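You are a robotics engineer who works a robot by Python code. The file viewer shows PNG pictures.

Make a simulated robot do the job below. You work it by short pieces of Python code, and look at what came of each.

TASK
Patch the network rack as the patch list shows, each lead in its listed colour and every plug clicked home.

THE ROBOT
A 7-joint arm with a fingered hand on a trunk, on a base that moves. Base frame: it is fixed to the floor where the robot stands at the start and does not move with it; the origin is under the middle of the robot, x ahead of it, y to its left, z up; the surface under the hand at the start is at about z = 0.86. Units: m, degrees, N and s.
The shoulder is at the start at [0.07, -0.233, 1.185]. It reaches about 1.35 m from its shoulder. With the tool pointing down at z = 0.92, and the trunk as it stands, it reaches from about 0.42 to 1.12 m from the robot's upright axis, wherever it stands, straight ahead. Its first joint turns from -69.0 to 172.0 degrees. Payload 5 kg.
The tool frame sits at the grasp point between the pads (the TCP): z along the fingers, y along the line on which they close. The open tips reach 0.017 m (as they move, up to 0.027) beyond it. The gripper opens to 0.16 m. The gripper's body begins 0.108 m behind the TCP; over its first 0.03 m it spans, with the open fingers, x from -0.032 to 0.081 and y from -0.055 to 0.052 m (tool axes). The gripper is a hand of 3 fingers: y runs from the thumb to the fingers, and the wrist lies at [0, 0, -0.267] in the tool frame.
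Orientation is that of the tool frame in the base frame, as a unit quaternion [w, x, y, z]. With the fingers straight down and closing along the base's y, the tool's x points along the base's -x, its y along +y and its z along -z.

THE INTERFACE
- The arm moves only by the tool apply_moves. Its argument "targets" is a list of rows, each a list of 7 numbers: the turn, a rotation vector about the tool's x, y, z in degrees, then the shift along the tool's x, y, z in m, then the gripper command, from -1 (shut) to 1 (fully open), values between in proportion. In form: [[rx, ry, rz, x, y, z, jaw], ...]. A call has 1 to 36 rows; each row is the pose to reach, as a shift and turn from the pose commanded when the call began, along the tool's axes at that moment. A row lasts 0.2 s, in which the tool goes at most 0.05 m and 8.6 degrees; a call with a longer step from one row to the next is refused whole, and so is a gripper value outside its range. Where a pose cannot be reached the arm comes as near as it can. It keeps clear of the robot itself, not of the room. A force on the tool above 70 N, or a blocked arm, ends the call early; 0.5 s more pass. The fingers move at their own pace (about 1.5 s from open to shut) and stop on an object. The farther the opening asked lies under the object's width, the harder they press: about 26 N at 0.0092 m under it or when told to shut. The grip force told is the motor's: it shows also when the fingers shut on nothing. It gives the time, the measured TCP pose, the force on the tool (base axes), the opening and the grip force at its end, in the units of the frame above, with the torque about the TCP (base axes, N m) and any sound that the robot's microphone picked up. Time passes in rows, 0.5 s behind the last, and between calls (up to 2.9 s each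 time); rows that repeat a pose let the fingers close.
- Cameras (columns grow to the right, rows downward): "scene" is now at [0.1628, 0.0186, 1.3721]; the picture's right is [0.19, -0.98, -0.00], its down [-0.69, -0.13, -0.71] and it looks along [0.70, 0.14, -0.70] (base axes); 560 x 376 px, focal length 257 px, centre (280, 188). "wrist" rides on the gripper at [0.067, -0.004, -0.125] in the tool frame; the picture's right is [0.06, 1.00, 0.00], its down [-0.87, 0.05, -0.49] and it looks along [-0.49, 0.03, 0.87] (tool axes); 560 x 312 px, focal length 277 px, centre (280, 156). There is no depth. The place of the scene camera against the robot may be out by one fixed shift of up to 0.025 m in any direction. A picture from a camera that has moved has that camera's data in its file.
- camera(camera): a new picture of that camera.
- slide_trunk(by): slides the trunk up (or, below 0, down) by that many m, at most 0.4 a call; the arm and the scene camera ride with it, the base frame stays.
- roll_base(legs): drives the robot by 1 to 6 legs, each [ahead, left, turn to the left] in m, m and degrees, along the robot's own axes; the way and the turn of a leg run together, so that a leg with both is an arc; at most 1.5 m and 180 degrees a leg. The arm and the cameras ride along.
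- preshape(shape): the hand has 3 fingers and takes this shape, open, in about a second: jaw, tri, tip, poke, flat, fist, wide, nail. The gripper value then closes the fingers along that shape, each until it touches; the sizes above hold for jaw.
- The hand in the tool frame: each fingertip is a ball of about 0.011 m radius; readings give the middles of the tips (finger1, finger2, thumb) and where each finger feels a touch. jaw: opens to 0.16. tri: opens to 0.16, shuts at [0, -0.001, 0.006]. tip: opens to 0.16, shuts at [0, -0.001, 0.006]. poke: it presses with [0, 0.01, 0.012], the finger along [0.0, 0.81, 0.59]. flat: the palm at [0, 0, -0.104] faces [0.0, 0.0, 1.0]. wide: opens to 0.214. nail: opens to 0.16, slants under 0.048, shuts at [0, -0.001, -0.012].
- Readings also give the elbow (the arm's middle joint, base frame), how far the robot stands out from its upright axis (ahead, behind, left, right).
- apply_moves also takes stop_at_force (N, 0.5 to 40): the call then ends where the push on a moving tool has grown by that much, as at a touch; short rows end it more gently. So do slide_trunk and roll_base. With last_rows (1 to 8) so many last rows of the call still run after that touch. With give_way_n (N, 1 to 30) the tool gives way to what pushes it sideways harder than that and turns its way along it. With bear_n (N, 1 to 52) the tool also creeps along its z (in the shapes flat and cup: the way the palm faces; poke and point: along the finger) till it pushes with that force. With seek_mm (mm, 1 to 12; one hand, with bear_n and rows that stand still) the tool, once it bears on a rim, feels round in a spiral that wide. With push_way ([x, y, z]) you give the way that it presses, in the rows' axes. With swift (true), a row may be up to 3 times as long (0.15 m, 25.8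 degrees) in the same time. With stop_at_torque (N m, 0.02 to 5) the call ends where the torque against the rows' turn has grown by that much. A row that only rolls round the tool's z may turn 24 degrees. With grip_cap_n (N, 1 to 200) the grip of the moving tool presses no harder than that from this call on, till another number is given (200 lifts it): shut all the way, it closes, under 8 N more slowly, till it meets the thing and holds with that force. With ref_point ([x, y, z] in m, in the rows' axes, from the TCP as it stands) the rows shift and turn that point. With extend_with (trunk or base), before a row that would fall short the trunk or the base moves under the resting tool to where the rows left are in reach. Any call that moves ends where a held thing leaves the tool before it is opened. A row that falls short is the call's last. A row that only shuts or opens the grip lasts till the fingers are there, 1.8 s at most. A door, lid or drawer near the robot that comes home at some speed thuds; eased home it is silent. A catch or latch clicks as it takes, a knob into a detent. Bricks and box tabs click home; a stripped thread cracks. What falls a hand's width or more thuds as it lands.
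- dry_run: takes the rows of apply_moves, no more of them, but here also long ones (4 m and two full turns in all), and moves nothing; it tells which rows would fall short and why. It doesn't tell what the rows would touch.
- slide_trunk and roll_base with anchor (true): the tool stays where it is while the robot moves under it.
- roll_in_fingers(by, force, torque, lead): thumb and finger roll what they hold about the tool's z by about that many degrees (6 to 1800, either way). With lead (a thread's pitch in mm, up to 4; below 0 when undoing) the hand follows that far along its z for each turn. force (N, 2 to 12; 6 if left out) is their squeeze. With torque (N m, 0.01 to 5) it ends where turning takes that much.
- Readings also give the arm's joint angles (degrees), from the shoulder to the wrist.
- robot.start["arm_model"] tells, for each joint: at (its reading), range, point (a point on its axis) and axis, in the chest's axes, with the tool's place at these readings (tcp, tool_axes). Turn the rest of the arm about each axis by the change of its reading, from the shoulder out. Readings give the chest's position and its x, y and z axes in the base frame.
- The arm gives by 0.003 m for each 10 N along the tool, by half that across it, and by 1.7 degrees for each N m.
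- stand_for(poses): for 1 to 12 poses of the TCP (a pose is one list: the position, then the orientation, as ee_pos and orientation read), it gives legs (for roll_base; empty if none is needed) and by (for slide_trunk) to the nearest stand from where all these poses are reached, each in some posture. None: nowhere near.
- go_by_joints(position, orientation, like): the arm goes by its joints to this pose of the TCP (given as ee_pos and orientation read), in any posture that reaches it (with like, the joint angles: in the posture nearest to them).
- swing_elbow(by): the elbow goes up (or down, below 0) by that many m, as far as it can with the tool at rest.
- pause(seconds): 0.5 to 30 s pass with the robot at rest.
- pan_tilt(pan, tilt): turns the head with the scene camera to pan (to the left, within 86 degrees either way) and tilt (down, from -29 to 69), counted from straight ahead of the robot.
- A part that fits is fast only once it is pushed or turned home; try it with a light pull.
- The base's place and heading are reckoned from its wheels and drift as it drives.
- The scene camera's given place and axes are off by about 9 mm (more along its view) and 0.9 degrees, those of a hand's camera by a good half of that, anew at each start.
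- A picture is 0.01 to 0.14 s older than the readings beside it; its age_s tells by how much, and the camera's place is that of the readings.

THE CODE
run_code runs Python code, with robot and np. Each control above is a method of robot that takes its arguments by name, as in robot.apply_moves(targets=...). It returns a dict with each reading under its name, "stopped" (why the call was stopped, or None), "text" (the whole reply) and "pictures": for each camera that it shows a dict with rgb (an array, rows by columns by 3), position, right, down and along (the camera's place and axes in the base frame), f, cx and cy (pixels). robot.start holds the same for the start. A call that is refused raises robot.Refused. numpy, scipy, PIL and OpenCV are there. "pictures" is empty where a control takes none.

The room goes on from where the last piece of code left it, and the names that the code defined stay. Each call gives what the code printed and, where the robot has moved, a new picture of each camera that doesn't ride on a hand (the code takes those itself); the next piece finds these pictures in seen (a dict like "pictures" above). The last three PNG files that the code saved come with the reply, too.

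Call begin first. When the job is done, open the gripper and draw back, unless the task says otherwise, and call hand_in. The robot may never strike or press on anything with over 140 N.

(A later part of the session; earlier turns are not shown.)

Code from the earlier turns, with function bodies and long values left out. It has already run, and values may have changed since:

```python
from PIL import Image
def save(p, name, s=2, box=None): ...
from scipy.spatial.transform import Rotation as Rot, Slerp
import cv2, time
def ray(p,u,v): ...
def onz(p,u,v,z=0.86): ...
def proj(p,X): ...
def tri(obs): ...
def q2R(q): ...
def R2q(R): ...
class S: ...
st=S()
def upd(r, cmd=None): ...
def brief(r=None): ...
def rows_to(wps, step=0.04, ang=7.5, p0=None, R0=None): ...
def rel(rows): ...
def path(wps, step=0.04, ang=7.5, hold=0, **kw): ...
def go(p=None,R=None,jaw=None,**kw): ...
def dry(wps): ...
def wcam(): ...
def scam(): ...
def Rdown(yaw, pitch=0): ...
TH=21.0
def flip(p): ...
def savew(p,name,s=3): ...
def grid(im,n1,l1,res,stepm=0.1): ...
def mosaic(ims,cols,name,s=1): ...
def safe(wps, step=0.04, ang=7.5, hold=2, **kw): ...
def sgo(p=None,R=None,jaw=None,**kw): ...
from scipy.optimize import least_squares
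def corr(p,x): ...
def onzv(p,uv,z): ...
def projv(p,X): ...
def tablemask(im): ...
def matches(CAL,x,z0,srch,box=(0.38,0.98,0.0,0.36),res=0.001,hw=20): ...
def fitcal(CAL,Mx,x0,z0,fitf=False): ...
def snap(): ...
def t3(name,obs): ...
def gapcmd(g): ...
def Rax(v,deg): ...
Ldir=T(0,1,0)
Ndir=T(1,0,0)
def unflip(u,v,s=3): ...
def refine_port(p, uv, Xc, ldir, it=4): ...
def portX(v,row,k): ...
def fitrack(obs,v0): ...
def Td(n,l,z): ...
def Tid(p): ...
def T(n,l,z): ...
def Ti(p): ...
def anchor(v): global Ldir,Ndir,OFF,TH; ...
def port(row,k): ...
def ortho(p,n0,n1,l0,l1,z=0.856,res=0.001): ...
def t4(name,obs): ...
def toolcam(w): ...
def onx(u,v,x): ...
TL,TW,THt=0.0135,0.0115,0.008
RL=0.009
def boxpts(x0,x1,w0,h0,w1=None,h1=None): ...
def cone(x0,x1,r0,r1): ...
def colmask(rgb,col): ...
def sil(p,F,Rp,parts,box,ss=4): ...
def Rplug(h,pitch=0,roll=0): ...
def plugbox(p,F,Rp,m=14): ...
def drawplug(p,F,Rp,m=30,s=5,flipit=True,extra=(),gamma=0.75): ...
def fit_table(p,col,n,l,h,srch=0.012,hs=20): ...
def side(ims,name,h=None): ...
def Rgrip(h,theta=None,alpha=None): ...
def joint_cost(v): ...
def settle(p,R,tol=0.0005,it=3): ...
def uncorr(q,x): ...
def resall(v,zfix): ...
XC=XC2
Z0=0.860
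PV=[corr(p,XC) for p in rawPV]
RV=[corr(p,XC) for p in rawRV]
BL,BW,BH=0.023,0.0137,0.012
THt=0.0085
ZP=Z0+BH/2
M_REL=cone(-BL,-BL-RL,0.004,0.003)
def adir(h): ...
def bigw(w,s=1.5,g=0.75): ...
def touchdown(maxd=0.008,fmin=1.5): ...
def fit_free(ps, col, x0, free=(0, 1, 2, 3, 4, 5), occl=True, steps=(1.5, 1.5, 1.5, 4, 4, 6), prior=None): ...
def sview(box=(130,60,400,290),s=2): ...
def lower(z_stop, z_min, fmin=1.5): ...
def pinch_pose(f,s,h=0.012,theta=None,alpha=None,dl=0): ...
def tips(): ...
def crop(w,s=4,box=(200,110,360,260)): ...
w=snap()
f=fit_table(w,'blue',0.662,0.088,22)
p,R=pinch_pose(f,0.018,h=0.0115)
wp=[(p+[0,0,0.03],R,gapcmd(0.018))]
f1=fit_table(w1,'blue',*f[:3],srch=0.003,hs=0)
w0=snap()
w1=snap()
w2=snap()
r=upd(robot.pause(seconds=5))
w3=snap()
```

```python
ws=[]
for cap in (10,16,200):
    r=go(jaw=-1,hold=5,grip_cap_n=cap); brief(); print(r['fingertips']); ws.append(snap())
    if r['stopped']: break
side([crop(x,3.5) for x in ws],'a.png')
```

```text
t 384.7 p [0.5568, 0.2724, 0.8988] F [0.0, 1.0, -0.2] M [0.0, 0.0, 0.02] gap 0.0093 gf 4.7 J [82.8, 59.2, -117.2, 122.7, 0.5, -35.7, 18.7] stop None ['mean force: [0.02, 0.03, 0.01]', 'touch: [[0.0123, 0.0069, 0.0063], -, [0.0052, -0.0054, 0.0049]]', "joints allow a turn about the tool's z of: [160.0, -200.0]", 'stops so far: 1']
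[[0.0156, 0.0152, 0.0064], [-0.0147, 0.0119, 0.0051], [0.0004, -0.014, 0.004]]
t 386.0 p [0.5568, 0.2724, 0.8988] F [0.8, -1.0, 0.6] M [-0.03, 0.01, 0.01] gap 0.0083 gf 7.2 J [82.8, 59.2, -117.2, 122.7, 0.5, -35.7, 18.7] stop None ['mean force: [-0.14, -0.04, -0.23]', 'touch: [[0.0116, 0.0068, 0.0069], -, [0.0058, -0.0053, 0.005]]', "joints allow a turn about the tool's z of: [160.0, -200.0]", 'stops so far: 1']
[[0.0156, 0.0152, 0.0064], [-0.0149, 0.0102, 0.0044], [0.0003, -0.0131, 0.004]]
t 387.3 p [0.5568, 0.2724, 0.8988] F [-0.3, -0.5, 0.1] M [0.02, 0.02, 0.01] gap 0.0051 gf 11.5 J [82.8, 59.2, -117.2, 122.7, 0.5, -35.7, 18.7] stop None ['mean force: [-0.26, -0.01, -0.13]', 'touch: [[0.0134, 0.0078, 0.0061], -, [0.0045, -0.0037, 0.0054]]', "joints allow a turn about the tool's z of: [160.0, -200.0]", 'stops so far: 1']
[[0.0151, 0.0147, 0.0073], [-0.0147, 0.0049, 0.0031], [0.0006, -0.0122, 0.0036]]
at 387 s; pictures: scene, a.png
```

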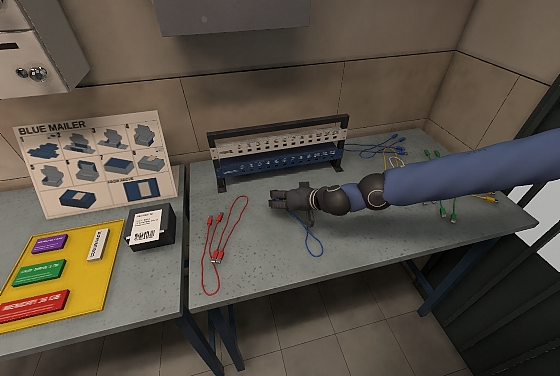

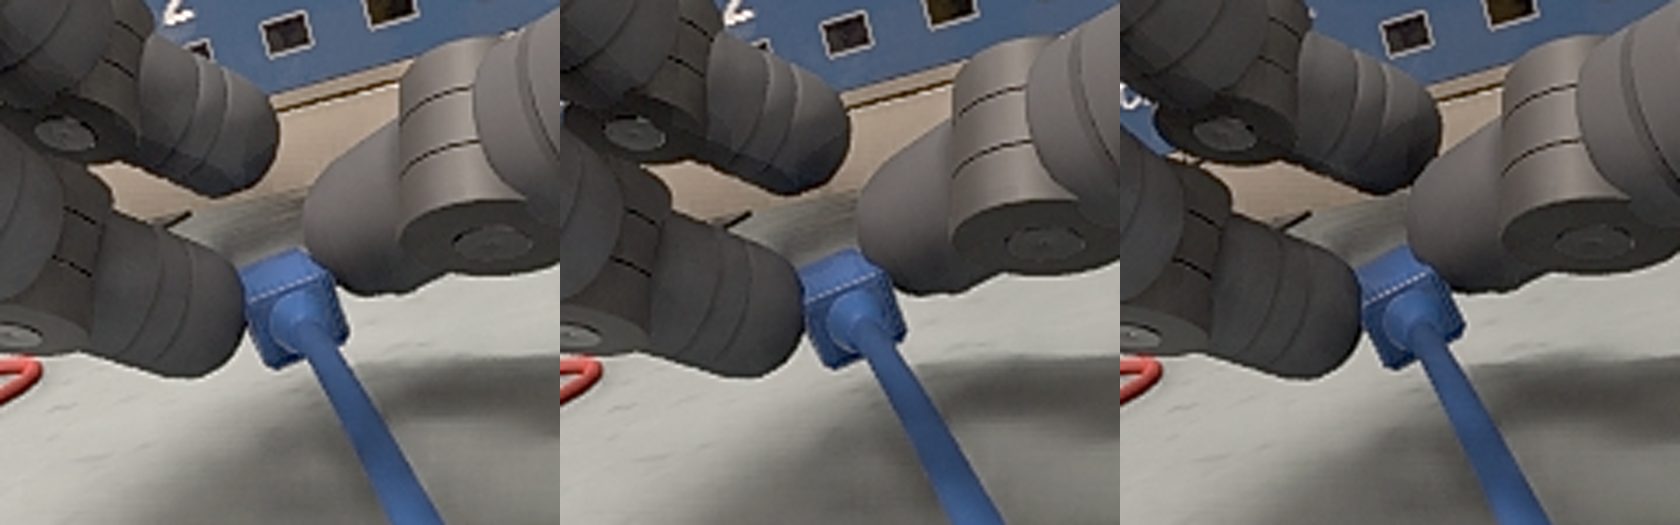

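```python
def snap():
    r=robot.camera(camera='wrist'); p=corr(r['pictures']['wrist'],XC); p['tcp']=st.pm.copy(); p['R']=st.Rm; p['tips']=np.array(st.r['fingertips']); return p
def fingermask(p,grow=0.001):
    q=toolcam(p); m=np.zeros((312,560),'u1')
    for i,X in enumerate(p['tips']):
        th=i==2; rad=(0.0127 if th else 0.0105)+grow
        ch=[X,X+([0,-0.015,-0.020] if th else [0,0.020,-0.015]),X+([0,-0.043,-0.052] if th else [0,0.037,-0.054]),np.array([X[0],-0.04 if th else 0.035,-0.095])]
        for k,(a,b) in enumerate(zip(ch[:-1],ch[1:])):
            for t in np.linspace(0,1,12):
                Y=a+(b-a)*t; d=(Y-q['position'])@q['along']
                cv2.circle(m,tuple(np.round((proj(q,Y)-0.5)*8).astype(int).tolist()),int((rad+(0.003 if k else 0.003*t))*q['f']/d*8),1,-1,cv2.LINE_8,3)
    return m>0
BH=0.0112; ZP=Z0+BH/2; M_BOOT=boxpts(-BL,0,BW,BH)
def fit_hand(p,col,F0,R0,sig=(2.0,3,3,5,6,6)):
    # F0,R0: prior plug pose in the tool frame
    q=toolcam(p); box=plugbox(q,F0,R0,12); u0,v0,u1,v1=box
    mm=colmask(p['rgb'],col)[v0:v1,u0:u1]; fm=fingermask(p)[v0:v1,u0:u1]
    cab=sil(q,F0,R0,[(cone(-BL-RL,-BL-RL-0.03,0.0032,0.008),255)],box)>0.3
    wgt=np.where(fm|cab,0.0,1.0); wgt=np.where(fm&(mm>0.8)&~cab,1.0,wgt)
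    parts=[(M_REL,255),(M_BOOT,255)]; c0=np.array([-0.018,0,0.004])
    def pose(v):
        R=R0*Rot.from_euler('ZYX',[v[3],-v[4],v[5]],degrees=True); return F0+R0.apply(c0+v[:3]/1000)-R.apply(c0),R
    def res(v):
        s=cv2.GaussianBlur(sil(q,*pose(v),parts,box,8),(0,0),0.7)
        return np.r_[((s-mm)*wgt).ravel(),v/np.array(sig)*0.7]
    def jac(v):
        st_=[0.8,0.25,0.25,1,1,1.5]
        return np.stack([(res(v+np.eye(6)[i]*st_[i])-res(v-np.eye(6)[i]*st_[i]))/(2*st_[i]) for i in range(6)],1)
    s=least_squares(res,np.zeros(6),jac=jac,max_nfev=25)
    return (*pose(s.x),s.x,s.cost)
def inhand_from_table(f,pg,Rg): return Rg.inv().apply(T(f[0],f[1],ZP)-pg), Rg.inv()*Rplug(f[2])
r=go(jaw=-1,hold=4,grip_cap_n=18); w=snap()
F0,R0=inhand_from_table((f[0],f[1],29),w1['tcp'],w1['R'])
Fh,Rh,v,c=fit_hand(w,'blue',F0,R0); print(v,c,Fh)
print('tips in plug frame',[Rh.inv().apply(x-Fh)*1000 for x in w['tips']])
def pose_for(X,Rp): 
    R=Rp*Rh.inv(); return X-R.apply(Fh),R
def pre(row,k,d): return pose_for(port(row,k)-Ndir*(TL+d),Rplug(0))
p,R=pre('S',1,0.02); print(Ti(p))
wp=[(st.p+[0,0,0.04],st.R,-1),(p-Ndir*0.03,R,-1),(p,R,-1)]; print(dry(wp)); safe(wp,step=0.02,ang=5); print(settle(p,R)); brief()
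w2=snap()
side([drawplug(toolcam(w),Fh,Rh,m=20),bigw(w2,2)],'a.png')
```

```text
[ 0.7883  0.4545  1.2417  2.6129  1.8403 -6.1644] 3.2543506442284444 [0.0032 0.0032 0.0231]
tips in plug frame [array([-16.3219,  15.2064,   5.1684]), array([-6.3541, -6.184 , 26.2577]), array([-17.6838, -15.0594,   6.9281])]
[0.7304 0.1673 0.9422]
every row is in reach
fingertips at the last pose, as now bent (base frame): [[0.591, 0.407, 0.933], [0.609, 0.39, 0.953], [0.602, 0.378, 0.935]]
[ 0.0014 -0.0005  0.0005]
t 395.0 p [0.5982, 0.3868, 0.9427] F [0.0, -0.4, -0.4] M [0.01, 0.0, 0.02] gap 0.0035 gf 7.9 J [80.9, 36.0, -99.2, 115.3, -53.8, -65.3, 87.6] stop None ['mean force: [-0.11, 0.07, -0.17]', 'touch: [[0.0134, 0.007, 0.0082], -, [0.0058, -0.0062, 0.0065]]', "joints allow a turn about the tool's z of: [270.0, -290.0]", 'stops so far: 1']
at 395 s; pictures: scene, a.png
```

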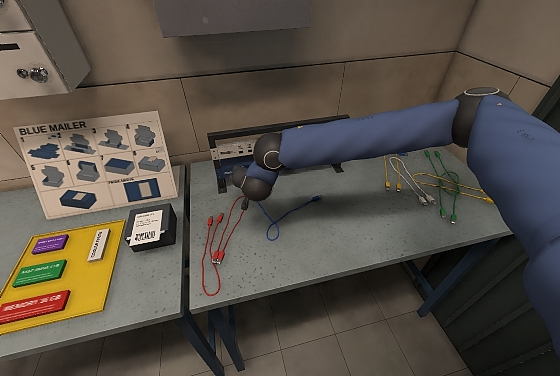

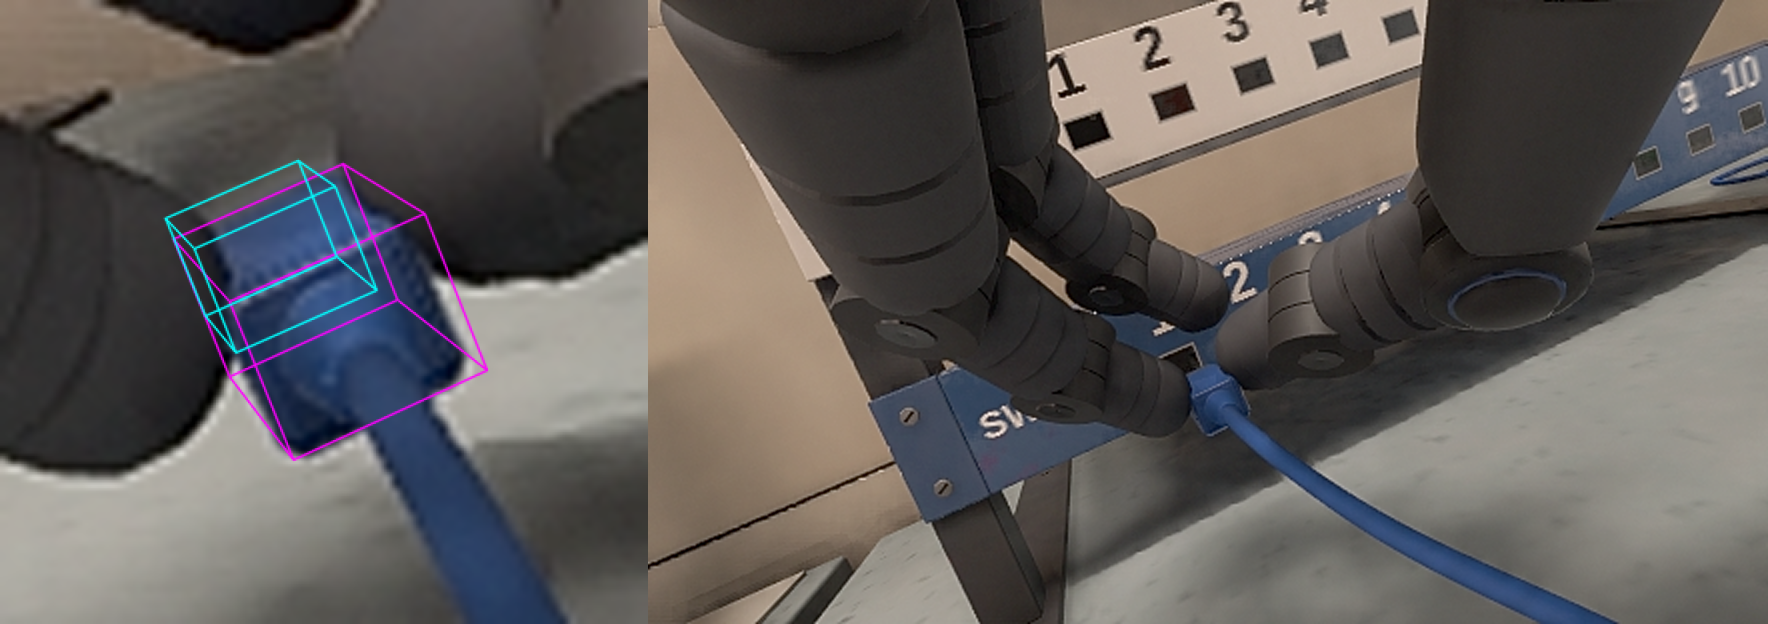

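```python
from scipy.ndimage import map_coordinates
def sample(img,uv):
    return np.stack([map_coordinates(img[...,c],[uv[...,1]-0.5,uv[...,0]-0.5],order=1,mode='nearest') for c in range(img.shape[2])],-1)
def rackfit(p,skip=(),verbose=True,init=None):
    # returns the shift (n,l,z) and small turns that put the model ports on those seen
    fm=fingermask(p,0.001) if 'tips' in p else np.zeros((312,560),bool); O=[]
    for row in 'PS':
        for k in range(1,13):
            if (row,k) in skip: continue
            X=port(row,k)+(0 if init is None else Td(*init)); cs=projv(p,np.array([X+Ldir*a+[0,0,b] for a in(-.009,0,.009) for b in(-.007,0,.007)]))
            if (X-p['position'])@p['along']<0.05 or cs.min()<1 or cs[:,0].max()>558 or cs[:,1].max()>310 or fm[cs[:,1].astype(int),cs[:,0].astype(int)].any(): continue
            uv,wh=refine_port(p,proj(p,X),X,Ldir); uv,wh=refine_port(p,uv,X,Ldir)
            if abs(wh[0]-12.5)<1.3 and abs(wh[1]-8.7)<1.3: O.append((row,k,uv))
    if not O: return None,O
    def res(v): return np.r_[np.concatenate([proj(p,port(r_,k)+Td(*v/1000))-uv for r_,k,uv in O]),v[0]/3*0.3]
    s=least_squares(res,np.zeros(3),loss='soft_l1',f_scale=0.4)
    if verbose: print('rack shift mm',s.x.round(2),'n',len(O),''.join(f'{a}{b} ' for a,b,_ in O),'rms %.2f'%res(s.x)[:-1].std())
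    return s.x/1000,O
d,O=rackfit(w2)
print([(a,b,(proj(w2,port(a,b)+Td(*d))-uv).round(1)) for a,b,uv in O])
def zoom(p,c,h=36,s=12,g=0.6):
    u,v=np.round(c).astype(int); box=(u-h,v-h,u+h,v+h)
    im=cv2.resize((255*(p['rgb'][box[1]:box[3],box[0]:box[2]]/255.)**g).astype('u1'),None,fx=s,fy=s,interpolation=cv2.INTER_CUBIC)
    return im,(lambda uv:tuple(np.round(((np.array(uv)-box[:2])*s-0.5)).astype(int).tolist()))
c=proj(toolcam(w2),Fh+Rh.apply([-0.015,0,0]))
side([zoom(w,c)[0][::-1,::-1],zoom(w2,c)[0][::-1,::-1]],'a.png')
```

```text
rack shift mm [0.27 1.66 0.65] n 4 P2 P3 P4 S9  rms 0.41
[('P', 2, array([-0.1, -0.3])), ('P', 3, array([ 0. , -0.1])), ('P', 4, array([0.2, 0. ])), ('S', 9, array([-0.1,  1.1]))]
at 395 s; pictures: a.png
```

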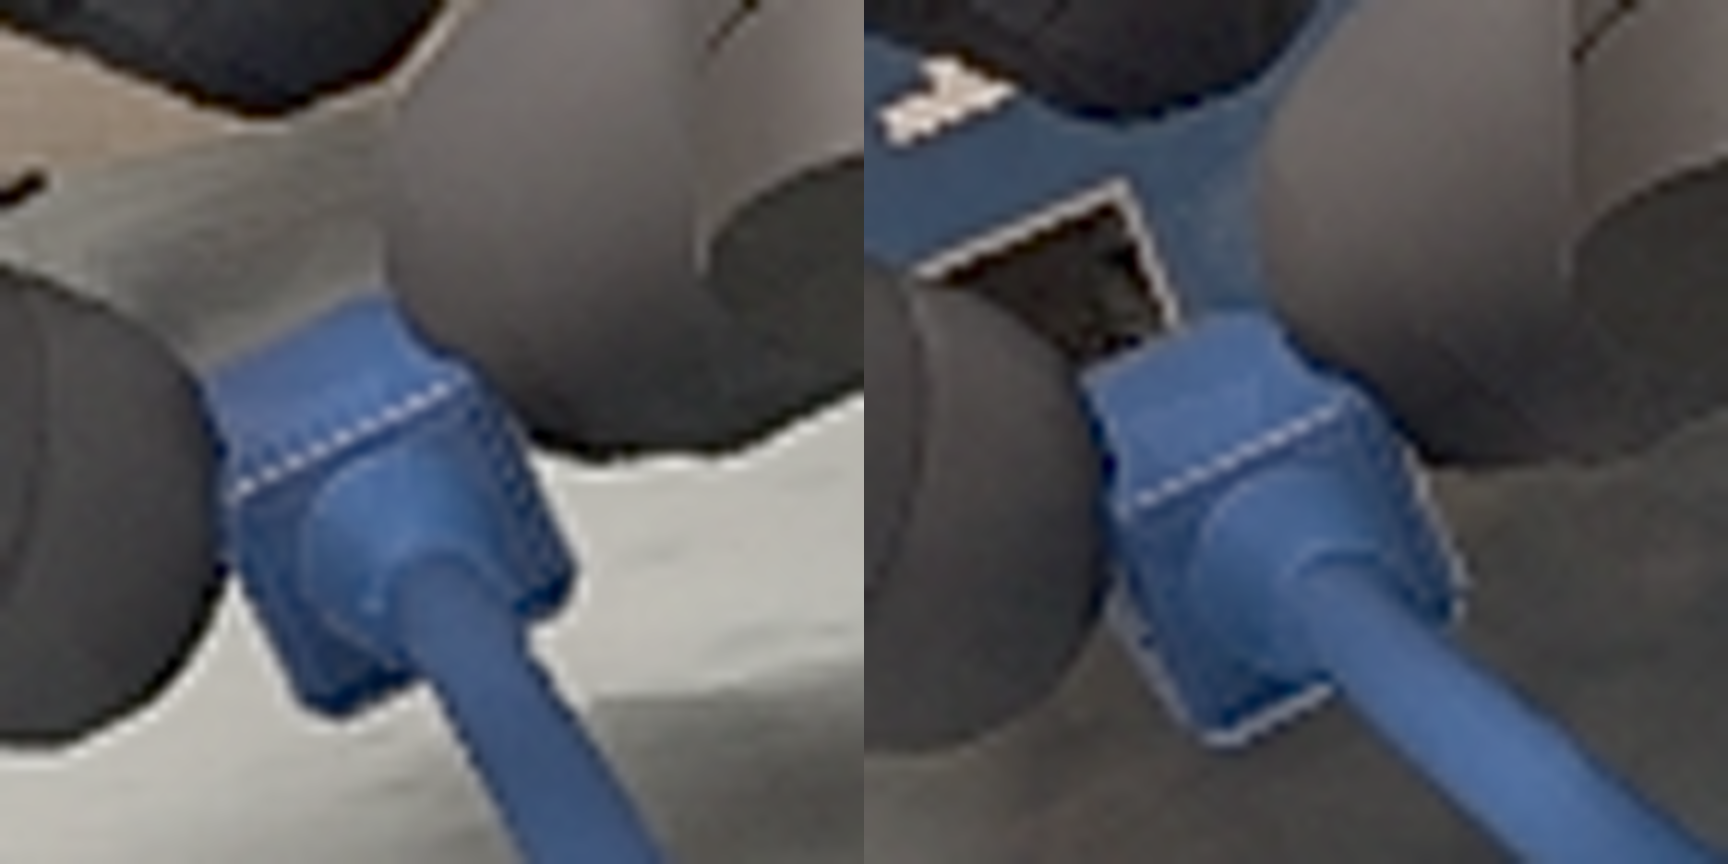

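```python
def edge_samples(bw,bh,bl):
    w,h=bw/2,bh/2; i=0.00025; S=[]
    def seg(a,b,n,name,out,wt=1):
        a=np.array(a);b=np.array(b)
        for t in np.linspace(0,1,n): S.append((a+(b-a)*t,(b-a)/np.linalg.norm(b-a),name,wt,np.array(out,float)))
    m=0.0015
    seg([-0.0007,-w+m,h],[-0.0007,w-m,h],9,'TF',[1,0,1])
    seg([-bl+0.0007,-w,-h+m],[-bl+0.0007,-w,h-m],8,'RR',[0,-1,0])
    seg([-bl+0.0007,-w+m,-h],[-bl+0.0007,w-m,-h],9,'RB',[0,0,-1])
    seg([-bl+m,w-i,-h+i],[-m,w-i,-h+i],9,'BL',[0,1,-1])
    seg([-bl+m,-w+i,h-i],[-m,-w+i,h-i],12,'TR',[0,-1,1])
    seg([-bl+m,w-i,h-i],[-m,w-i,h-i],12,'TL',[0,1,1],0.0)
    seg([-0.0007,w,-h+m],[-0.0007,w,h-m],6,'FL',[0,1,0])
    return S
def fit_edge(p,F0,R0,sig=(1.5,3,3,4,5,5),dims=None,rng=(3,2,1.2),fitdims=False):
    q=toolcam(p); img=np.sqrt(p['rgb'].astype('f4')+2); fm=fingermask(p,-0.0003)
    dims=np.array(dims if dims is not None else (EW,EH)); c0=np.array([-0.018,0,0.004])
    def pose(v):
        R=R0*Rot.from_euler('ZYX',[v[3],-v[4],v[5]],degrees=True); return F0+R0.apply(c0+v[:3]/1000)-R.apply(c0),R
    v=np.zeros(6)
    for rg in rng:
        F,R=pose(v); S=[s for s in edge_samples(*dims,BL) if s[3]>0]
        P=np.array([s[0] for s in S]); uv=projv(q,F+R.apply(P)); t=projv(q,F+R.apply(P+0.001*np.array([s[1] for s in S])))-uv
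        nrm=np.c_[-t[:,1],t[:,0]]; nrm/=np.linalg.norm(nrm,axis=1)[:,None]
        cen=proj(q,F+R.apply([-BL/2,0,0])); nrm*=np.sign(((uv-cen)*nrm).sum(1))[:,None]
        ds=np.arange(-rg-1.5,rg+1.51,0.25); prof=sample(img,uv[:,None,:]+ds[None,:,None]*nrm[:,None,:])
        g=np.linalg.norm(prof[:,4:]-prof[:,:-4],axis=2); dd=ds[2:-2]
        g=g*np.exp(-0.5*(dd/(rg*1.2))**2)
        j=np.argmax(np.where(abs(dd)<=rg,g,0),1); tgt=[]; gs=g[np.arange(len(j)),j]
        for a,jj in enumerate(j):
            lo,hi=max(jj-3,0),jj+4; ww=np.clip(g[a,lo:hi]-0.5*gs[a],0,None); tgt.append((ww*dd[lo:hi]).sum()/(ww.sum()+1e-9))
        tgt=uv+np.array(tgt)[:,None]*nrm
        # hidden by fingers or by the cable?
        ins=uv+nrm*0.3; hid=fm[ins[:,1].astype(int),ins[:,0].astype(int)]
        cm=colmask(p['rgb'],p['col']); out=sample(cm[...,None],uv+nrm*3.0)[:,0]
        nm=np.array([s[2] for s in S]); hid|=np.isin(nm,['RB','RR'])&(out>0.6)&(p['col']!='blue' or True)&(np.linalg.norm(uv-proj(q,F+R.apply([-BL-RL-0.004,0,-0.001])),axis=1)<11)
        wt=np.where(hid,0,np.clip(gs/1.5,0,1))
        def res(v):
            F,R=pose(v); e=((projv(q,F+R.apply(P))-tgt)*nrm).sum(1)
            return np.r_[e*wt,v/np.array(sig)*0.45]
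        v=least_squares(res,v,loss='cauchy',f_scale=0.5).x
    e=res(v)[:-6]
    return (*pose(v),v,dict(tgt=tgt,wt=wt,nm=nm,rms=float(np.sqrt((e**2).sum()/(wt**2).sum())),e=e))
EW,EH=0.0130,0.0108
def show_edge(p,F,R,info=None,ports=(),d=None,h=30,s=9):
    q=toolcam(p); im,px=zoom(p,proj(q,F+R.apply([-0.012,0,0])),h,s)
    for M,c in((boxpts(-BL,0,EW,EH),(255,0,255)),(boxpts(TL-1e-4,TL,TW,THt),(0,255,255))):
        uv=projv(q,F+R.apply(M))
        for i in range(8):
            for j in range(i):
                if i^j in(1,2,4): cv2.line(im,px(uv[i]),px(uv[j]),c,1,cv2.LINE_AA)
    for x,rad in((-BL,0.004),(-BL-RL,0.003)):
        t=np.linspace(0,2*np.pi,24); uv=projv(q,F+R.apply(np.c_[np.full(24,x),rad*np.cos(t),rad*np.sin(t)]))
        for a in uv: cv2.circle(im,px(a),1,(255,200,0),-1)
    if info:
        for a,wv in zip(info['tgt'],info['wt']):
            if wv>0.2: cv2.circle(im,px(a),2,(0,255,0),-1)
    for X in ports:
        uv=projv(p,np.array([X+Ldir*a*0.00625+[0,0,b*0.00435] for a,b in((1,1),(1,-1),(-1,-1),(-1,1))]))
        cv2.polylines(im,[np.array([px(a) for a in uv])],True,(255,255,0),1,cv2.LINE_AA)
    return np.ascontiguousarray(im[::-1,::-1])
ims=[]
for p in (w,w2):
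    p['col']='blue'; F_,R_,v,info=fit_edge(p,Fh+Rh.apply([0,0.0007,0]),Rh); print(v.round(2),info['rms'],{k:(round(float(info['wt'][info['nm']==k].sum()),1),round(float(np.median(info['e'][info['nm']==k])),2)) for k in set(info['nm'])})
    ims.append(show_edge(p,F_,R_,info,[port('S',1)+Td(*d)] if p is w2 else [],s=12))
side(ims,'a.png')
```

```text
[-0.28  0.18 -0.39 -1.38  1.59 -2.95] 0.19372486268263972 {np.str_('FL'): (0.0, 0.0), np.str_('TF'): (6.2, 0.0), np.str_('TR'): (0.0, 0.0), np.str_('BL'): (7.0, 0.0), np.str_('RR'): (3.0, 0.0), np.str_('RB'): (5.0, 0.0)}
[  0.23   2.19  -2.23  -4.66  -0.4  -14.27] 0.6393311973118919 {np.str_('FL'): (0.0, 0.0), np.str_('TF'): (4.0, 0.0), np.str_('TR'): (3.7, 0.08), np.str_('BL'): (3.6, 0.0), np.str_('RR'): (5.3, 0.02), np.str_('RB'): (2.2, 0.0)}
at 395 s; pictures: a.png
```

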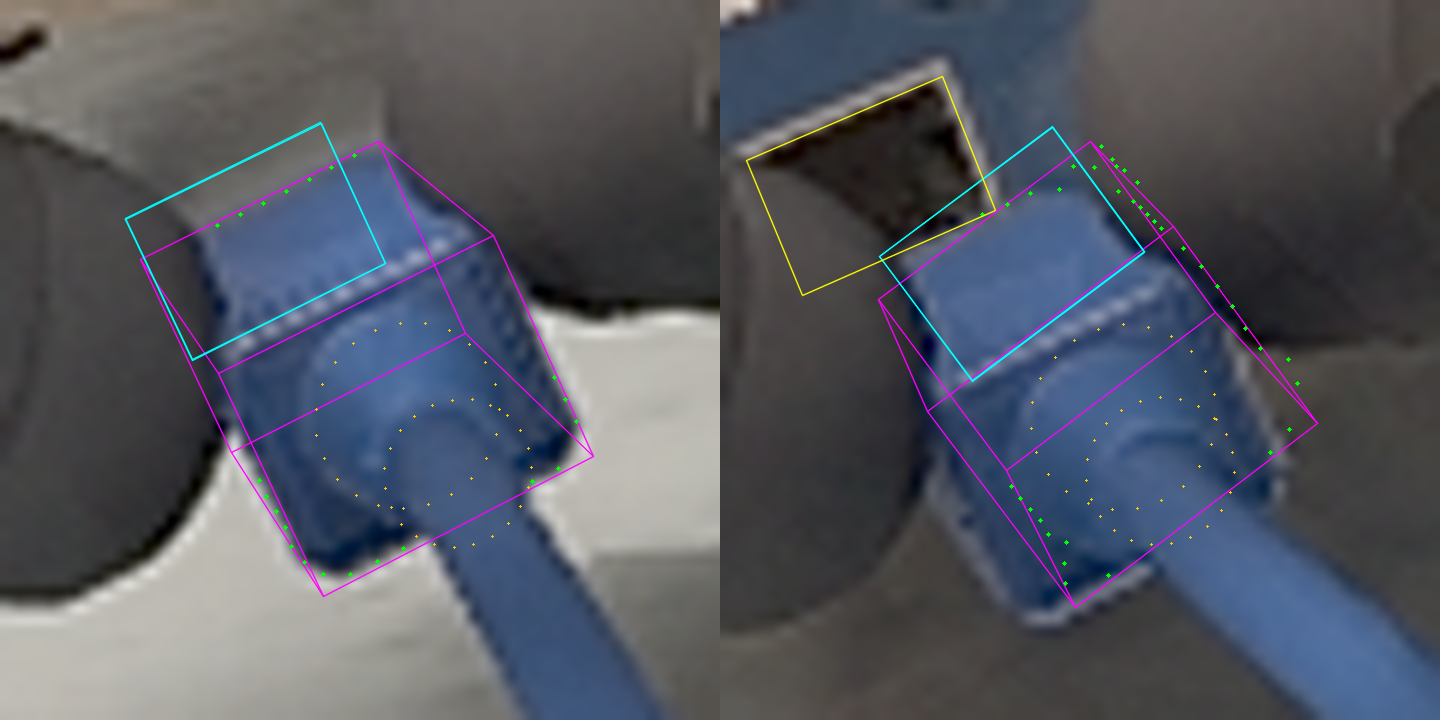

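```python
r=robot.camera(camera='wrist'); print(r.keys()); 
r0=upd(robot.pause(seconds=1),(st.p,st.R)); r=robot.camera(camera='wrist'); q=corr(r['pictures']['wrist'],XC); q['tcp']=st.pm; q['R']=st.Rm; q=toolcam(q); print(q['position'],q['right'],q['down'])
allq=[toolcam(p) for p in PV+RV+[w,w1,w2,w3,w0]+ws]
print(np.array([a['position'] for a in allq]))
```

```text
dict_keys(['stopped', 'text', 'taken', 'pictures'])
[ 0.0676 -0.0002 -0.1289] [ 0.0556  0.9985 -0.001 ] [-0.8683  0.0479 -0.4937]
[[ 0.0664 -0.0032 -0.1295]
 [ 0.065  -0.0006 -0.1317]
 [ 0.0665 -0.0013 -0.1296]
 [ 0.0669 -0.0024 -0.1283]
 [ 0.0659 -0.0018 -0.1296]
 [ 0.0679 -0.0012 -0.1302]
 [ 0.0645 -0.0027 -0.1297]
 [ 0.0667 -0.0018 -0.1284]
 [ 0.065  -0.002  -0.1299]
 [ 0.067  -0.0032 -0.1298]
 [ 0.0677 -0.0002 -0.1288]
 [ 0.065  -0.002  -0.1298]
 [ 0.0693 -0.0026 -0.1293]
 [ 0.065  -0.002  -0.1299]
 [ 0.065  -0.002  -0.1298]
 [ 0.065  -0.002  -0.1299]]
at 396 s; pictures: scene
```

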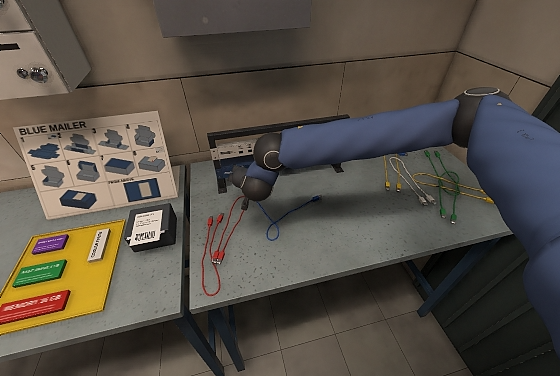

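```python
TC=dict(allq[0]); sel=allq[:13]
for k in ('position','right','down','along'): TC[k]=np.mean([a[k] for a in sel],0)
M=np.stack([TC['right'],TC['down'],TC['along']],1); U,_,Vt=np.linalg.svd(M); M=U@Vt; TC['right'],TC['down'],TC['along']=M.T
TC={k:TC[k] for k in ('position','right','down','along','f','cx','cy')}; print(TC)
def toolcam(p): q=dict(TC); q['rgb']=p['rgb']; return q
COL='blue'
def snap():
    g=corr(robot.camera(camera='wrist')['pictures']['wrist'],XC)
    # tool pose: mean of the arm's reading and the one implied by the picture's camera data
    Rc=Rot.from_matrix(np.stack([g['right'],g['down'],g['along']],1)@M.T); pc=g['position']-Rc.apply(TC['position'])
    if np.linalg.norm(pc-st.pm)<0.006:
        R=st.Rm*Rot.from_rotvec((st.Rm.inv()*Rc).as_rotvec()/2); pc=(g['position']-R.apply(TC['position'])+st.pm)/2
    else: R=Rc
    p=dict(g); p['position']=pc+R.apply(TC['position'])
    for k in ('right','down','along'): p[k]=R.apply(TC[k])
    p['tcp']=pc; p['R']=R; p['tips']=np.array(st.r['fingertips']); p['col']=COL; return p
def coarse_edge(p,F0,R0,rng=2.5):
    q=toolcam(p); img=cv2.GaussianBlur(np.sqrt(p['rgb'].astype('f4')+2),(0,0),0.6); fm=fingermask(p,-0.0003)
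    cm=colmask(p['rgb'],p['col'])[...,None]
    S=[s for s in edge_samples(EW,EH,BL) if s[2] in('TF','RR','RB','BL')]; P=np.array([s[0] for s in S]); Tn=np.array([s[1] for s in S])
    best=(-1e9,)
    for roll in (-8,-4,0,4,8):
        R=R0*Rot.from_euler('x',roll,degrees=True)
        for a in np.arange(-rng,rng+.01,0.35):
            for b in np.arange(-rng,rng+.01,0.35):
                F=F0+R0.apply([0,a/1000,b/1000]); uv=projv(q,F+R.apply(P)); t=projv(q,F+R.apply(P+0.001*Tn))-uv
                nrm=np.c_[-t[:,1],t[:,0]]; nrm/=np.linalg.norm(nrm,axis=1)[:,None]; nrm*=np.sign(((uv-uv.mean(0))*nrm).sum(1))[:,None]
                g=np.minimum(np.linalg.norm(sample(img,uv+nrm*0.8)-sample(img,uv-nrm*0.8),axis=1),2.5)/2.5
                c=(sample(cm,uv-nrm*1.3)-sample(cm,uv+nrm*1.3))[:,0]
                sc=(g+c).mean()-0.003*(a*a+b*b)-0.0005*roll**2
                if sc>best[0]: best=(sc,F,R,(a,b,roll))
    return best
def track(p,F0,R0,rng=2.5,verbose=True):
    sc,F,R,x=coarse_edge(p,F0,R0,rng)
    F,R,v,info=fit_edge(p,F,R,rng=(1.5,1.2,1.0),sig=(1.0,2,2,3,4,4))
    if verbose: print('coarse',np.round(x,1),'%.2f'%sc,'fine',v.round(1),'rms %.2f'%info['rms'])
    return F,R,info
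def miss(p,F,R,row,k,d):
    Rw=p['R']*R; tip=p['tcp']+p['R'].apply(F+R.apply([TL,0,0]))
    e=Tid(port(row,k)+Td(*d)-tip); ang=(Rplug(0).inv()*Rw).as_euler('ZYX',degrees=True)*[1,-1,1]
    return e,ang
w['col']='blue'; Fa,Ra,ia=track(w,Fh,Rh)
w3=snap(); Fb,Rb,ib=track(w3,Fa,Ra); d,O=rackfit(w3)
e,ang=miss(w3,Fb,Rb,'S',1,d); print('port - tip mm',e*1000,'yaw,pitch,roll',ang)
side([show_edge(w,Fa,Ra,ia,s=11),show_edge(w3,Fb,Rb,ib,[port('S',1)+Td(*d)],s=11)],'a.png')
```

```text
{'position': array([ 0.0664, -0.0019, -0.1296]), 'right': array([0.0566, 0.9984, 0.0005]), 'down': array([-0.8682,  0.0495, -0.4937]), 'along': array([-0.493 ,  0.0275,  0.8696]), 'f': 276.9, 'cx': 280.0, 'cy': 156.0}
coarse [ 1.  -1.4  0. ] 1.49 fine [-0.1  0.6 -0.3 -0.8  1.9 -2.5] rms 0.19
coarse [-0.4 -0.7  8. ] 1.08 fine [-0.2  0.2 -0.2  2.6  2.5 -1.5] rms 0.33
rack shift mm [0.03 0.53 0.85] n 4 P2 P3 P4 S9  rms 0.34
port - tip mm [18.8092 -1.2321  0.9391] yaw,pitch,roll [1.1207 4.5309 3.7073]
at 396 s; pictures: a.png
```

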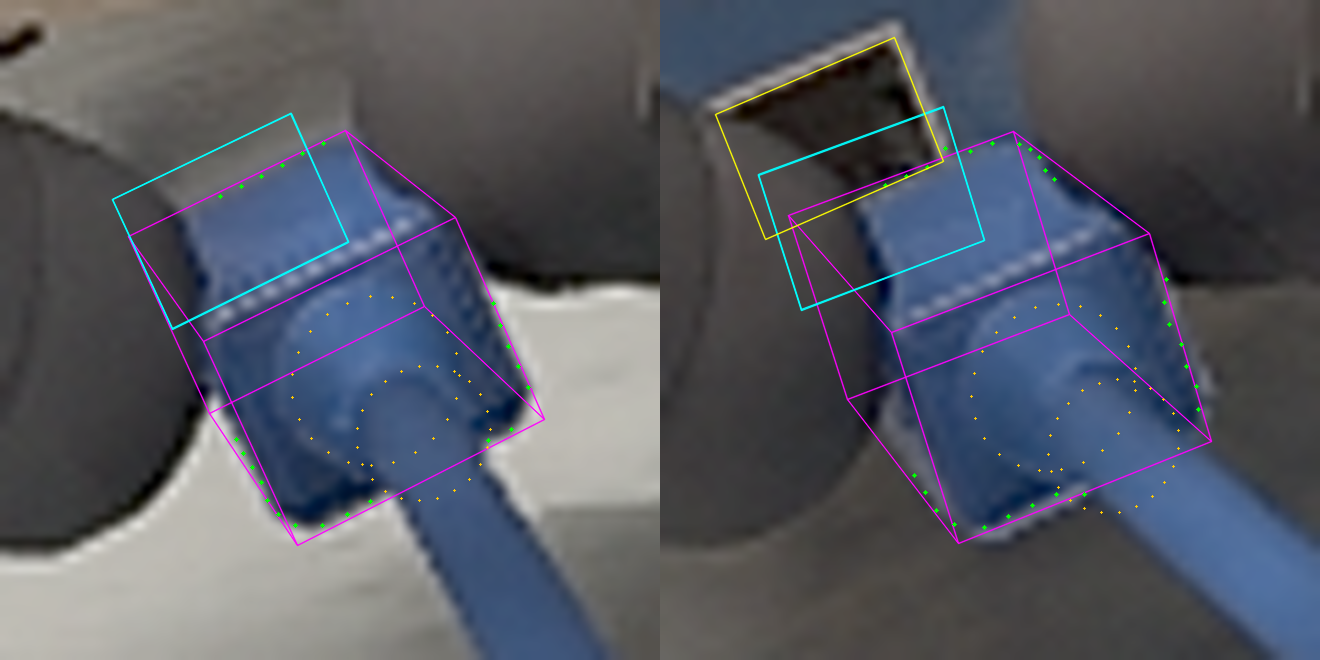

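```python
EH=0.0112
Fa,Ra,ia=track(w,Fa,Ra)
F2,R2,v,i2=fit_edge(w3,Fb+Rb.apply([-BL,0,0])+Ra.apply([BL,0,0]),Ra,rng=(1.5,1.2,1.0),sig=(1.0,2,2,1.5,2,1)); print(v)
e,ang=miss(w3,F2,R2,'S',1,d); print('port - tip mm',e*1000,'yaw,pitch,roll',ang)
def align(p,F,R,row,k,d,gap,gain=1.0):
    # relative move that puts the tip `gap` before the port, plug square to the rack
    Rw=p['R']*R; dR=Rot.from_rotvec((Rplug(0)*Rw.inv()).as_rotvec()*gain)
    Rn=dR*p['R']; pn=port(row,k)+Td(*d)-Ndir*gap-Rn.apply(F+R.apply([TL,0,0]))
    return st.p+(pn-p['tcp']), dR*st.R
p,R=align(w3,F2,R2,'S',1,d,0.005); go(p,R,step=0.005,hold=3)
w4=snap(); F3,R3,v,i3=fit_edge(w4,F2,R2,rng=(1.5,1.2,1.0),sig=(1.0,2,2,1.5,2,1)); d,O=rackfit(w4)
e,ang=miss(w4,F3,R3,'S',1,d); print('port - tip mm',e*1000,'yaw,pitch,roll',ang)
go(st.p+Td(0,e[1],e[2]),hold=1)
def Fn(r=None): return Tid((r or st.r)['mean force'])
p0=st.p.copy()
for k in range(1,22):
    r=go(st.p+Ndir*0.001,hold=3); f_=Fn(); print(k,f_.round(1),(Tid(st.pm-p0)*1000).round(1),r['gripper_force'],[l for l in r['text'].split('\n') if 'sound' in l or 'click' in l or 'heard' in l])
    if f_[0]<-5 or r['stopped']: break
w5=snap()
side([show_edge(w4,F3,R3,i3,[port('S',1)+Td(*d)],s=9),show_edge(w5,F3,R3,None,[port('S',1)+Td(*d)],s=9)],'a.png')
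```

```text
coarse [-0.4 -0.   4. ] 1.60 fine [-0.   0.7  0.2 -0.4 -1.2 -4. ] rms 0.18
[-0.3278  0.2129  0.049   2.3226  4.0136  0.9901]
port - tip mm [18.8374 -1.2051  1.2205] yaw,pitch,roll [ 0.9543  4.552  -1.6626]
rack shift mm [-0.51  0.84  0.55] n 3 P2 P3 S9  rms 0.46
port - tip mm [ 5.4534  0.3833 -0.9347] yaw,pitch,roll [0.5315 0.4659 1.8126]
1 [-0.  -0.1 -0.2] [ 3.3 -0.4  0.4] 7.8 []
2 [-0.2  0.2  0.3] [ 4.  -1.2  0. ] 8.0 []
3 [-0.1  0.2 -0.4] [ 4.3 -0.2  0.3] 7.8 []
4 [-1.  -0.2 -0.5] [ 4.7 -0.1  0.8] 7.6 []
5 [-3.4  0.   1. ] [6.9 0.1 0.2] 18.2 []
STOPPED: stopped in row 4: the held thing left the tool; the commanded pose is now the measured one
6 [-1.3 -0.1 -0.1] [ 7.  -1.1  0.3] 18.0 []
at 404 s; pictures: scene, a.png
```

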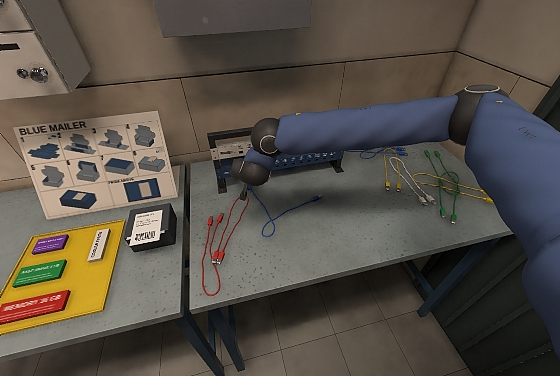

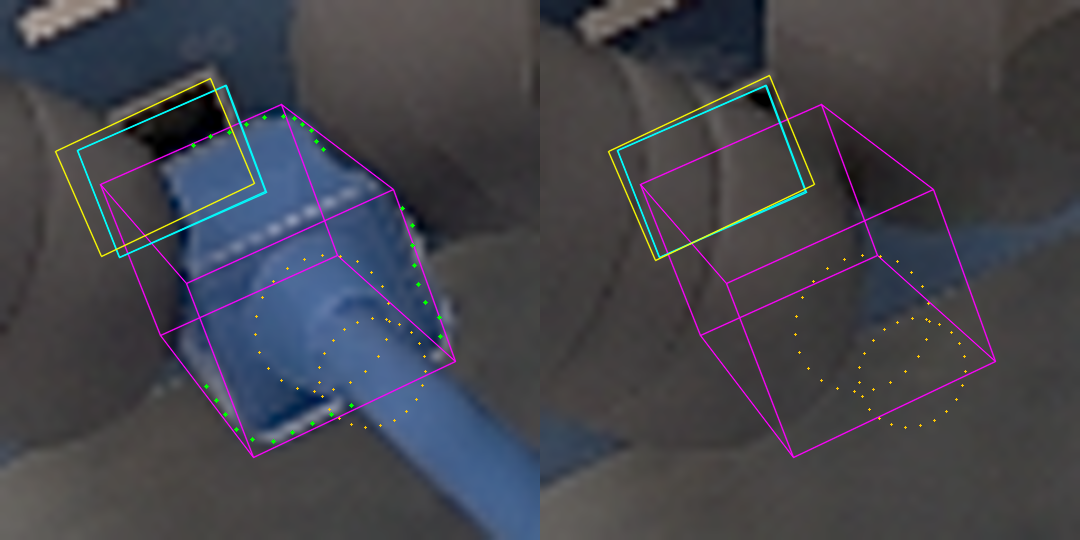

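```python
go(st.p-Ndir*0.05+[0,0,0.03],jaw=gapcmd(0.06)); 
sgo(T(0.62,0.08,1.06),Rdown(TH,-10),jaw=1); w=snap()
Image.fromarray(bigw(w,2.5)).save('a.png')
```

```text
at 408 s; pictures: scene, a.png
```

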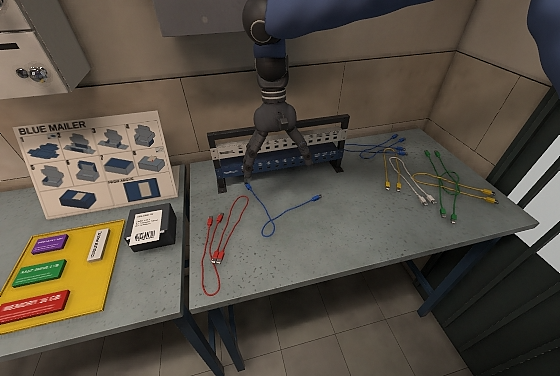

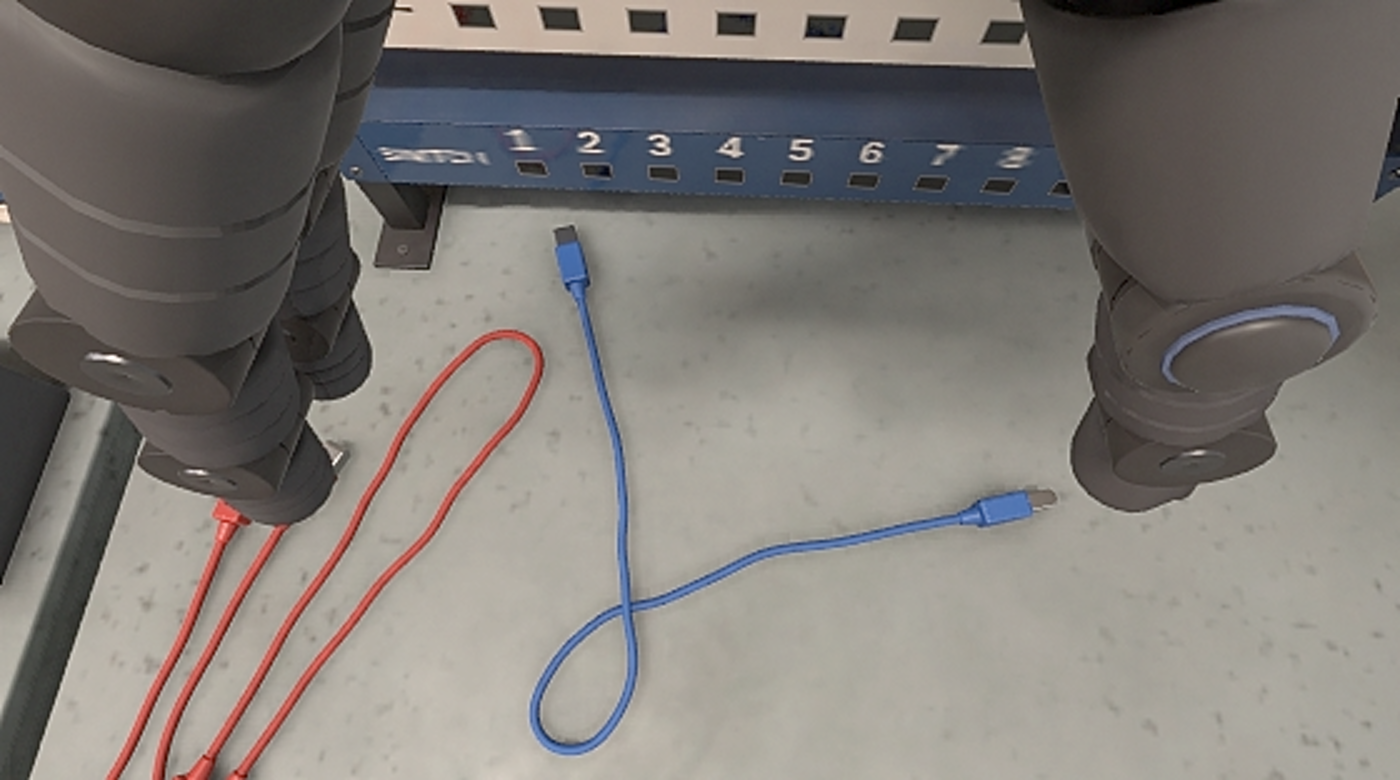

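```python
AM=robot.start['arm_model']; Q0=np.array(AM['at']); QR_=np.array(AM['range']); PT=np.array(AM['point']); AX=np.array(AM['axis']); AX/=np.linalg.norm(AX,axis=1)[:,None]
R_t0=Rot.from_matrix(np.array(AM['tool_axes']).T); P_t0=np.array(AM['tcp'])
def chest(r=None):
    r=r or st.r; return np.array(r['chest position']), Rot.from_matrix(np.array(r['chest axes']).T)
def fk(q,ch=None):
    cp,cR=ch or chest(); R=cR; t=cp.copy(); pts=[]; axs=[]
    for i in range(7):
        pts.append(R.apply(PT[i])+t); axs.append(R.apply(AX[i]))
        Ri=Rot.from_rotvec(AX[i]*np.radians(q[i]-Q0[i])); t=t+R.apply(PT[i]-Ri.apply(PT[i])); R=R*Ri
    return R.apply(P_t0)+t, R*R_t0, np.array(pts), np.array(axs)
p_,R_,pts,_=fk(st.r['joint angles']); print(p_-st.pm, np.degrees((R_.inv()*st.Rm).magnitude()), pts[3]-st.r['elbow'], st.r['trunk travel left (down, up)'])
def ik(p,R,q0,ch=None,it=80,center=0.03):
    q=np.array(q0,float); mid=QR_.mean(1); half=(QR_[:,1]-QR_[:,0])/2
    for k in range(it):
        pp,RR,pts,axs=fk(q,ch); e=np.r_[p-pp,(R*RR.inv()).as_rotvec()*0.3]
        J=np.vstack([np.cross(axs,pp-pts).T,axs.T*0.3]); Jp=J.T@np.linalg.inv(J@J.T+1e-4*np.eye(6))
        x=(q-mid)/half; g=-np.sign(x)*np.abs(x)**7*center*3
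        dq=Jp@e+(np.eye(7)-Jp@J)@g; dq*=min(1,0.25/(np.abs(dq).max()+1e-9))
        q=np.clip(q+np.degrees(dq),QR_[:,0],QR_[:,1])
    return q,np.linalg.norm(e),pts
def Rh_(fingers_below=True,pitch=8,yaw=0):
    # hand level toward the rack, closing vertically
    return Rdown(TH+yaw,90-pitch)*Rot.from_euler('z',-90 if fingers_below else 90,degrees=True)
print('y of hand',Tid(Rh_().apply([0,1,0])),'x',Tid(Rh_().apply([1,0,0])))
cp,cR=chest(); print(Ti(cp))
for dn,dl,dz in [(0,0,0),(-0.1,0,0),(-0.1,0,-0.12),(-0.1,-0.1,-0.05)]:
    ch=(cp+Td(dn,dl,dz),cR); print('---',dn,dl,dz)
    for name,p,R in [('edge',T(0.28,0.0,0.83),Rdown(TH)),('edge90',T(0.28,0.0,0.83),Rdown(TH+90)),('S1',T(0.76,0.17,0.93),Rh_()),('S12',T(0.76,-0.17,0.93),Rh_()),('P1',T(0.76,0.17,1.01),Rh_()),('P12',T(0.76,-0.17,1.01),Rh_())]:
        q,e,pts=ik(p,R,st.r['joint angles'],ch); print(name,q.round(0),'err %.3f'%e,'elbow',Ti(pts[3]).round(2),'J5',Ti(pts[4]).round(2))
```

```text
[-0.0032  0.0015  0.0039] 0.2875910054785408 [ 0.0034 -0.0003 -0.0031] [-0.733, 0.207]
y of hand [-0.1392  0.     -0.9903] x [-0. -1. -0.]
[-0.1149  0.2408  1.3412]
--- 0 0 0
edge [  90.   51. -119.  144.  -72.  -24.   89.] err 0.000 elbow [ 0.33 -0.4   1.32] J5 [ 0.32 -0.    1.18]
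edge90 [  90.   51. -119.  144.  -72.  -24.   -1.] err 0.000 elbow [ 0.33 -0.4   1.32] J5 [ 0.32 -0.    1.18]
S1 [  97.   11. -141.  107.  -62.  -88.   22.] err 0.000 elbow [ 0.51 -0.07  1.38] J5 [0.5  0.21 1.05]
S12 [  63.   65. -106.  108.   45.  -38. -113.] err 0.000 elbow [ 0.19 -0.48  1.21] J5 [ 0.42 -0.22  0.96]
P1 [ 102.   16. -135.  113.  -61.  -86.   13.] err 0.000 elbow [ 0.49 -0.12  1.43] J5 [0.5  0.19 1.14]
P12 [  68.   69. -104.  114.   37.  -41. -111.] err 0.000 elbow [ 0.17 -0.5   1.24] J5 [ 0.42 -0.23  1.04]
--- -0.1 0 0
edge [  91.   50. -116.  133.  -71.  -16.   80.] err 0.000 elbow [ 0.24 -0.4   1.33] J5 [ 0.31 -0.    1.19]
edge90 [  91.   50. -116.  133.  -71.  -16.  -10.] err 0.000 elbow [ 0.24 -0.4   1.33] J5 [ 0.31 -0.    1.19]
S1 [  99.   14. -147.   98.   14.  -76.  -47.] err 0.040 elbow [ 0.4  -0.11  1.4 ] J5 [0.49 0.13 1.05]
S12 [  65.   59. -103.   96.   35.  -36. -104.] err 0.000 elbow [ 0.14 -0.45  1.2 ] J5 [ 0.42 -0.22  0.96]
P1 [ 104.   18. -145.  104.    3.  -75.  -42.] err 0.000 elbow [ 0.38 -0.14  1.45] J5 [0.48 0.11 1.12]
P12 [  72.   62. -103.  102.   28.  -39. -102.] err 0.000 elbow [ 0.13 -0.47  1.24] J5 [ 0.42 -0.23  1.05]
--- -0.1 0 -0.12
edge [ 108.   50. -119.  139.  -72.   -3.   85.] err 0.000 elbow [ 0.22 -0.4   1.32] J5 [ 0.28 -0.    1.19]
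edge90 [ 108.   50. -119.  139.  -72.   -3.   -5.] err 0.000 elbow [ 0.22 -0.4   1.32] J5 [ 0.28 -0.    1.19]
S1 [ 106.   21. -140.  106.   -1.  -74.  -44.] err 0.000 elbow [ 0.37 -0.17  1.34] J5 [0.48 0.11 1.04]
S12 [  75.   64. -102.  105.   24.  -40. -100.] err 0.000 elbow [ 0.12 -0.48  1.14] J5 [ 0.42 -0.23  0.97]
P1 [ 106.   29. -128.  109.  -10.  -73.  -48.] err 0.000 elbow [ 0.35 -0.23  1.34] J5 [0.48 0.1  1.11]
P12 [  83.   66. -102.  108.   14.  -42.  -95.] err 0.000 elbow [ 0.11 -0.49  1.18] J5 [ 0.43 -0.23  1.05]
--- -0.1 -0.1 -0.05
edge [  99.   36. -118.  135.  -69.  -10.   95.] err 0.000 elbow [ 0.32 -0.39  1.35] J5 [0.3  0.   1.19]
edge90 [  99.   36. -118.  135.  -69.  -10.    5.] err 0.000 elbow [ 0.32 -0.39  1.35] J5 [0.3  0.   1.19]
S1 [  99.    9. -136.   97.  -26.  -77.  -19.] err 0.000 elbow [ 0.41 -0.15  1.35] J5 [0.49 0.14 1.06]
S12 [  71.   54. -106.  103.   36.  -46. -107.] err 0.000 elbow [ 0.19 -0.52  1.16] J5 [ 0.43 -0.23  0.96]
P1 [ 102.   14. -129.  101.  -33.  -76.  -21.] err 0.000 elbow [ 0.4  -0.19  1.39] J5 [0.48 0.14 1.14]
P12 [  77.   57. -104.  108.   27.  -49. -103.] err 0.000 elbow [ 0.18 -0.54  1.2 ] J5 [ 0.43 -0.24  1.04]
at 408 s; pictures: none, as the robot has not moved
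```

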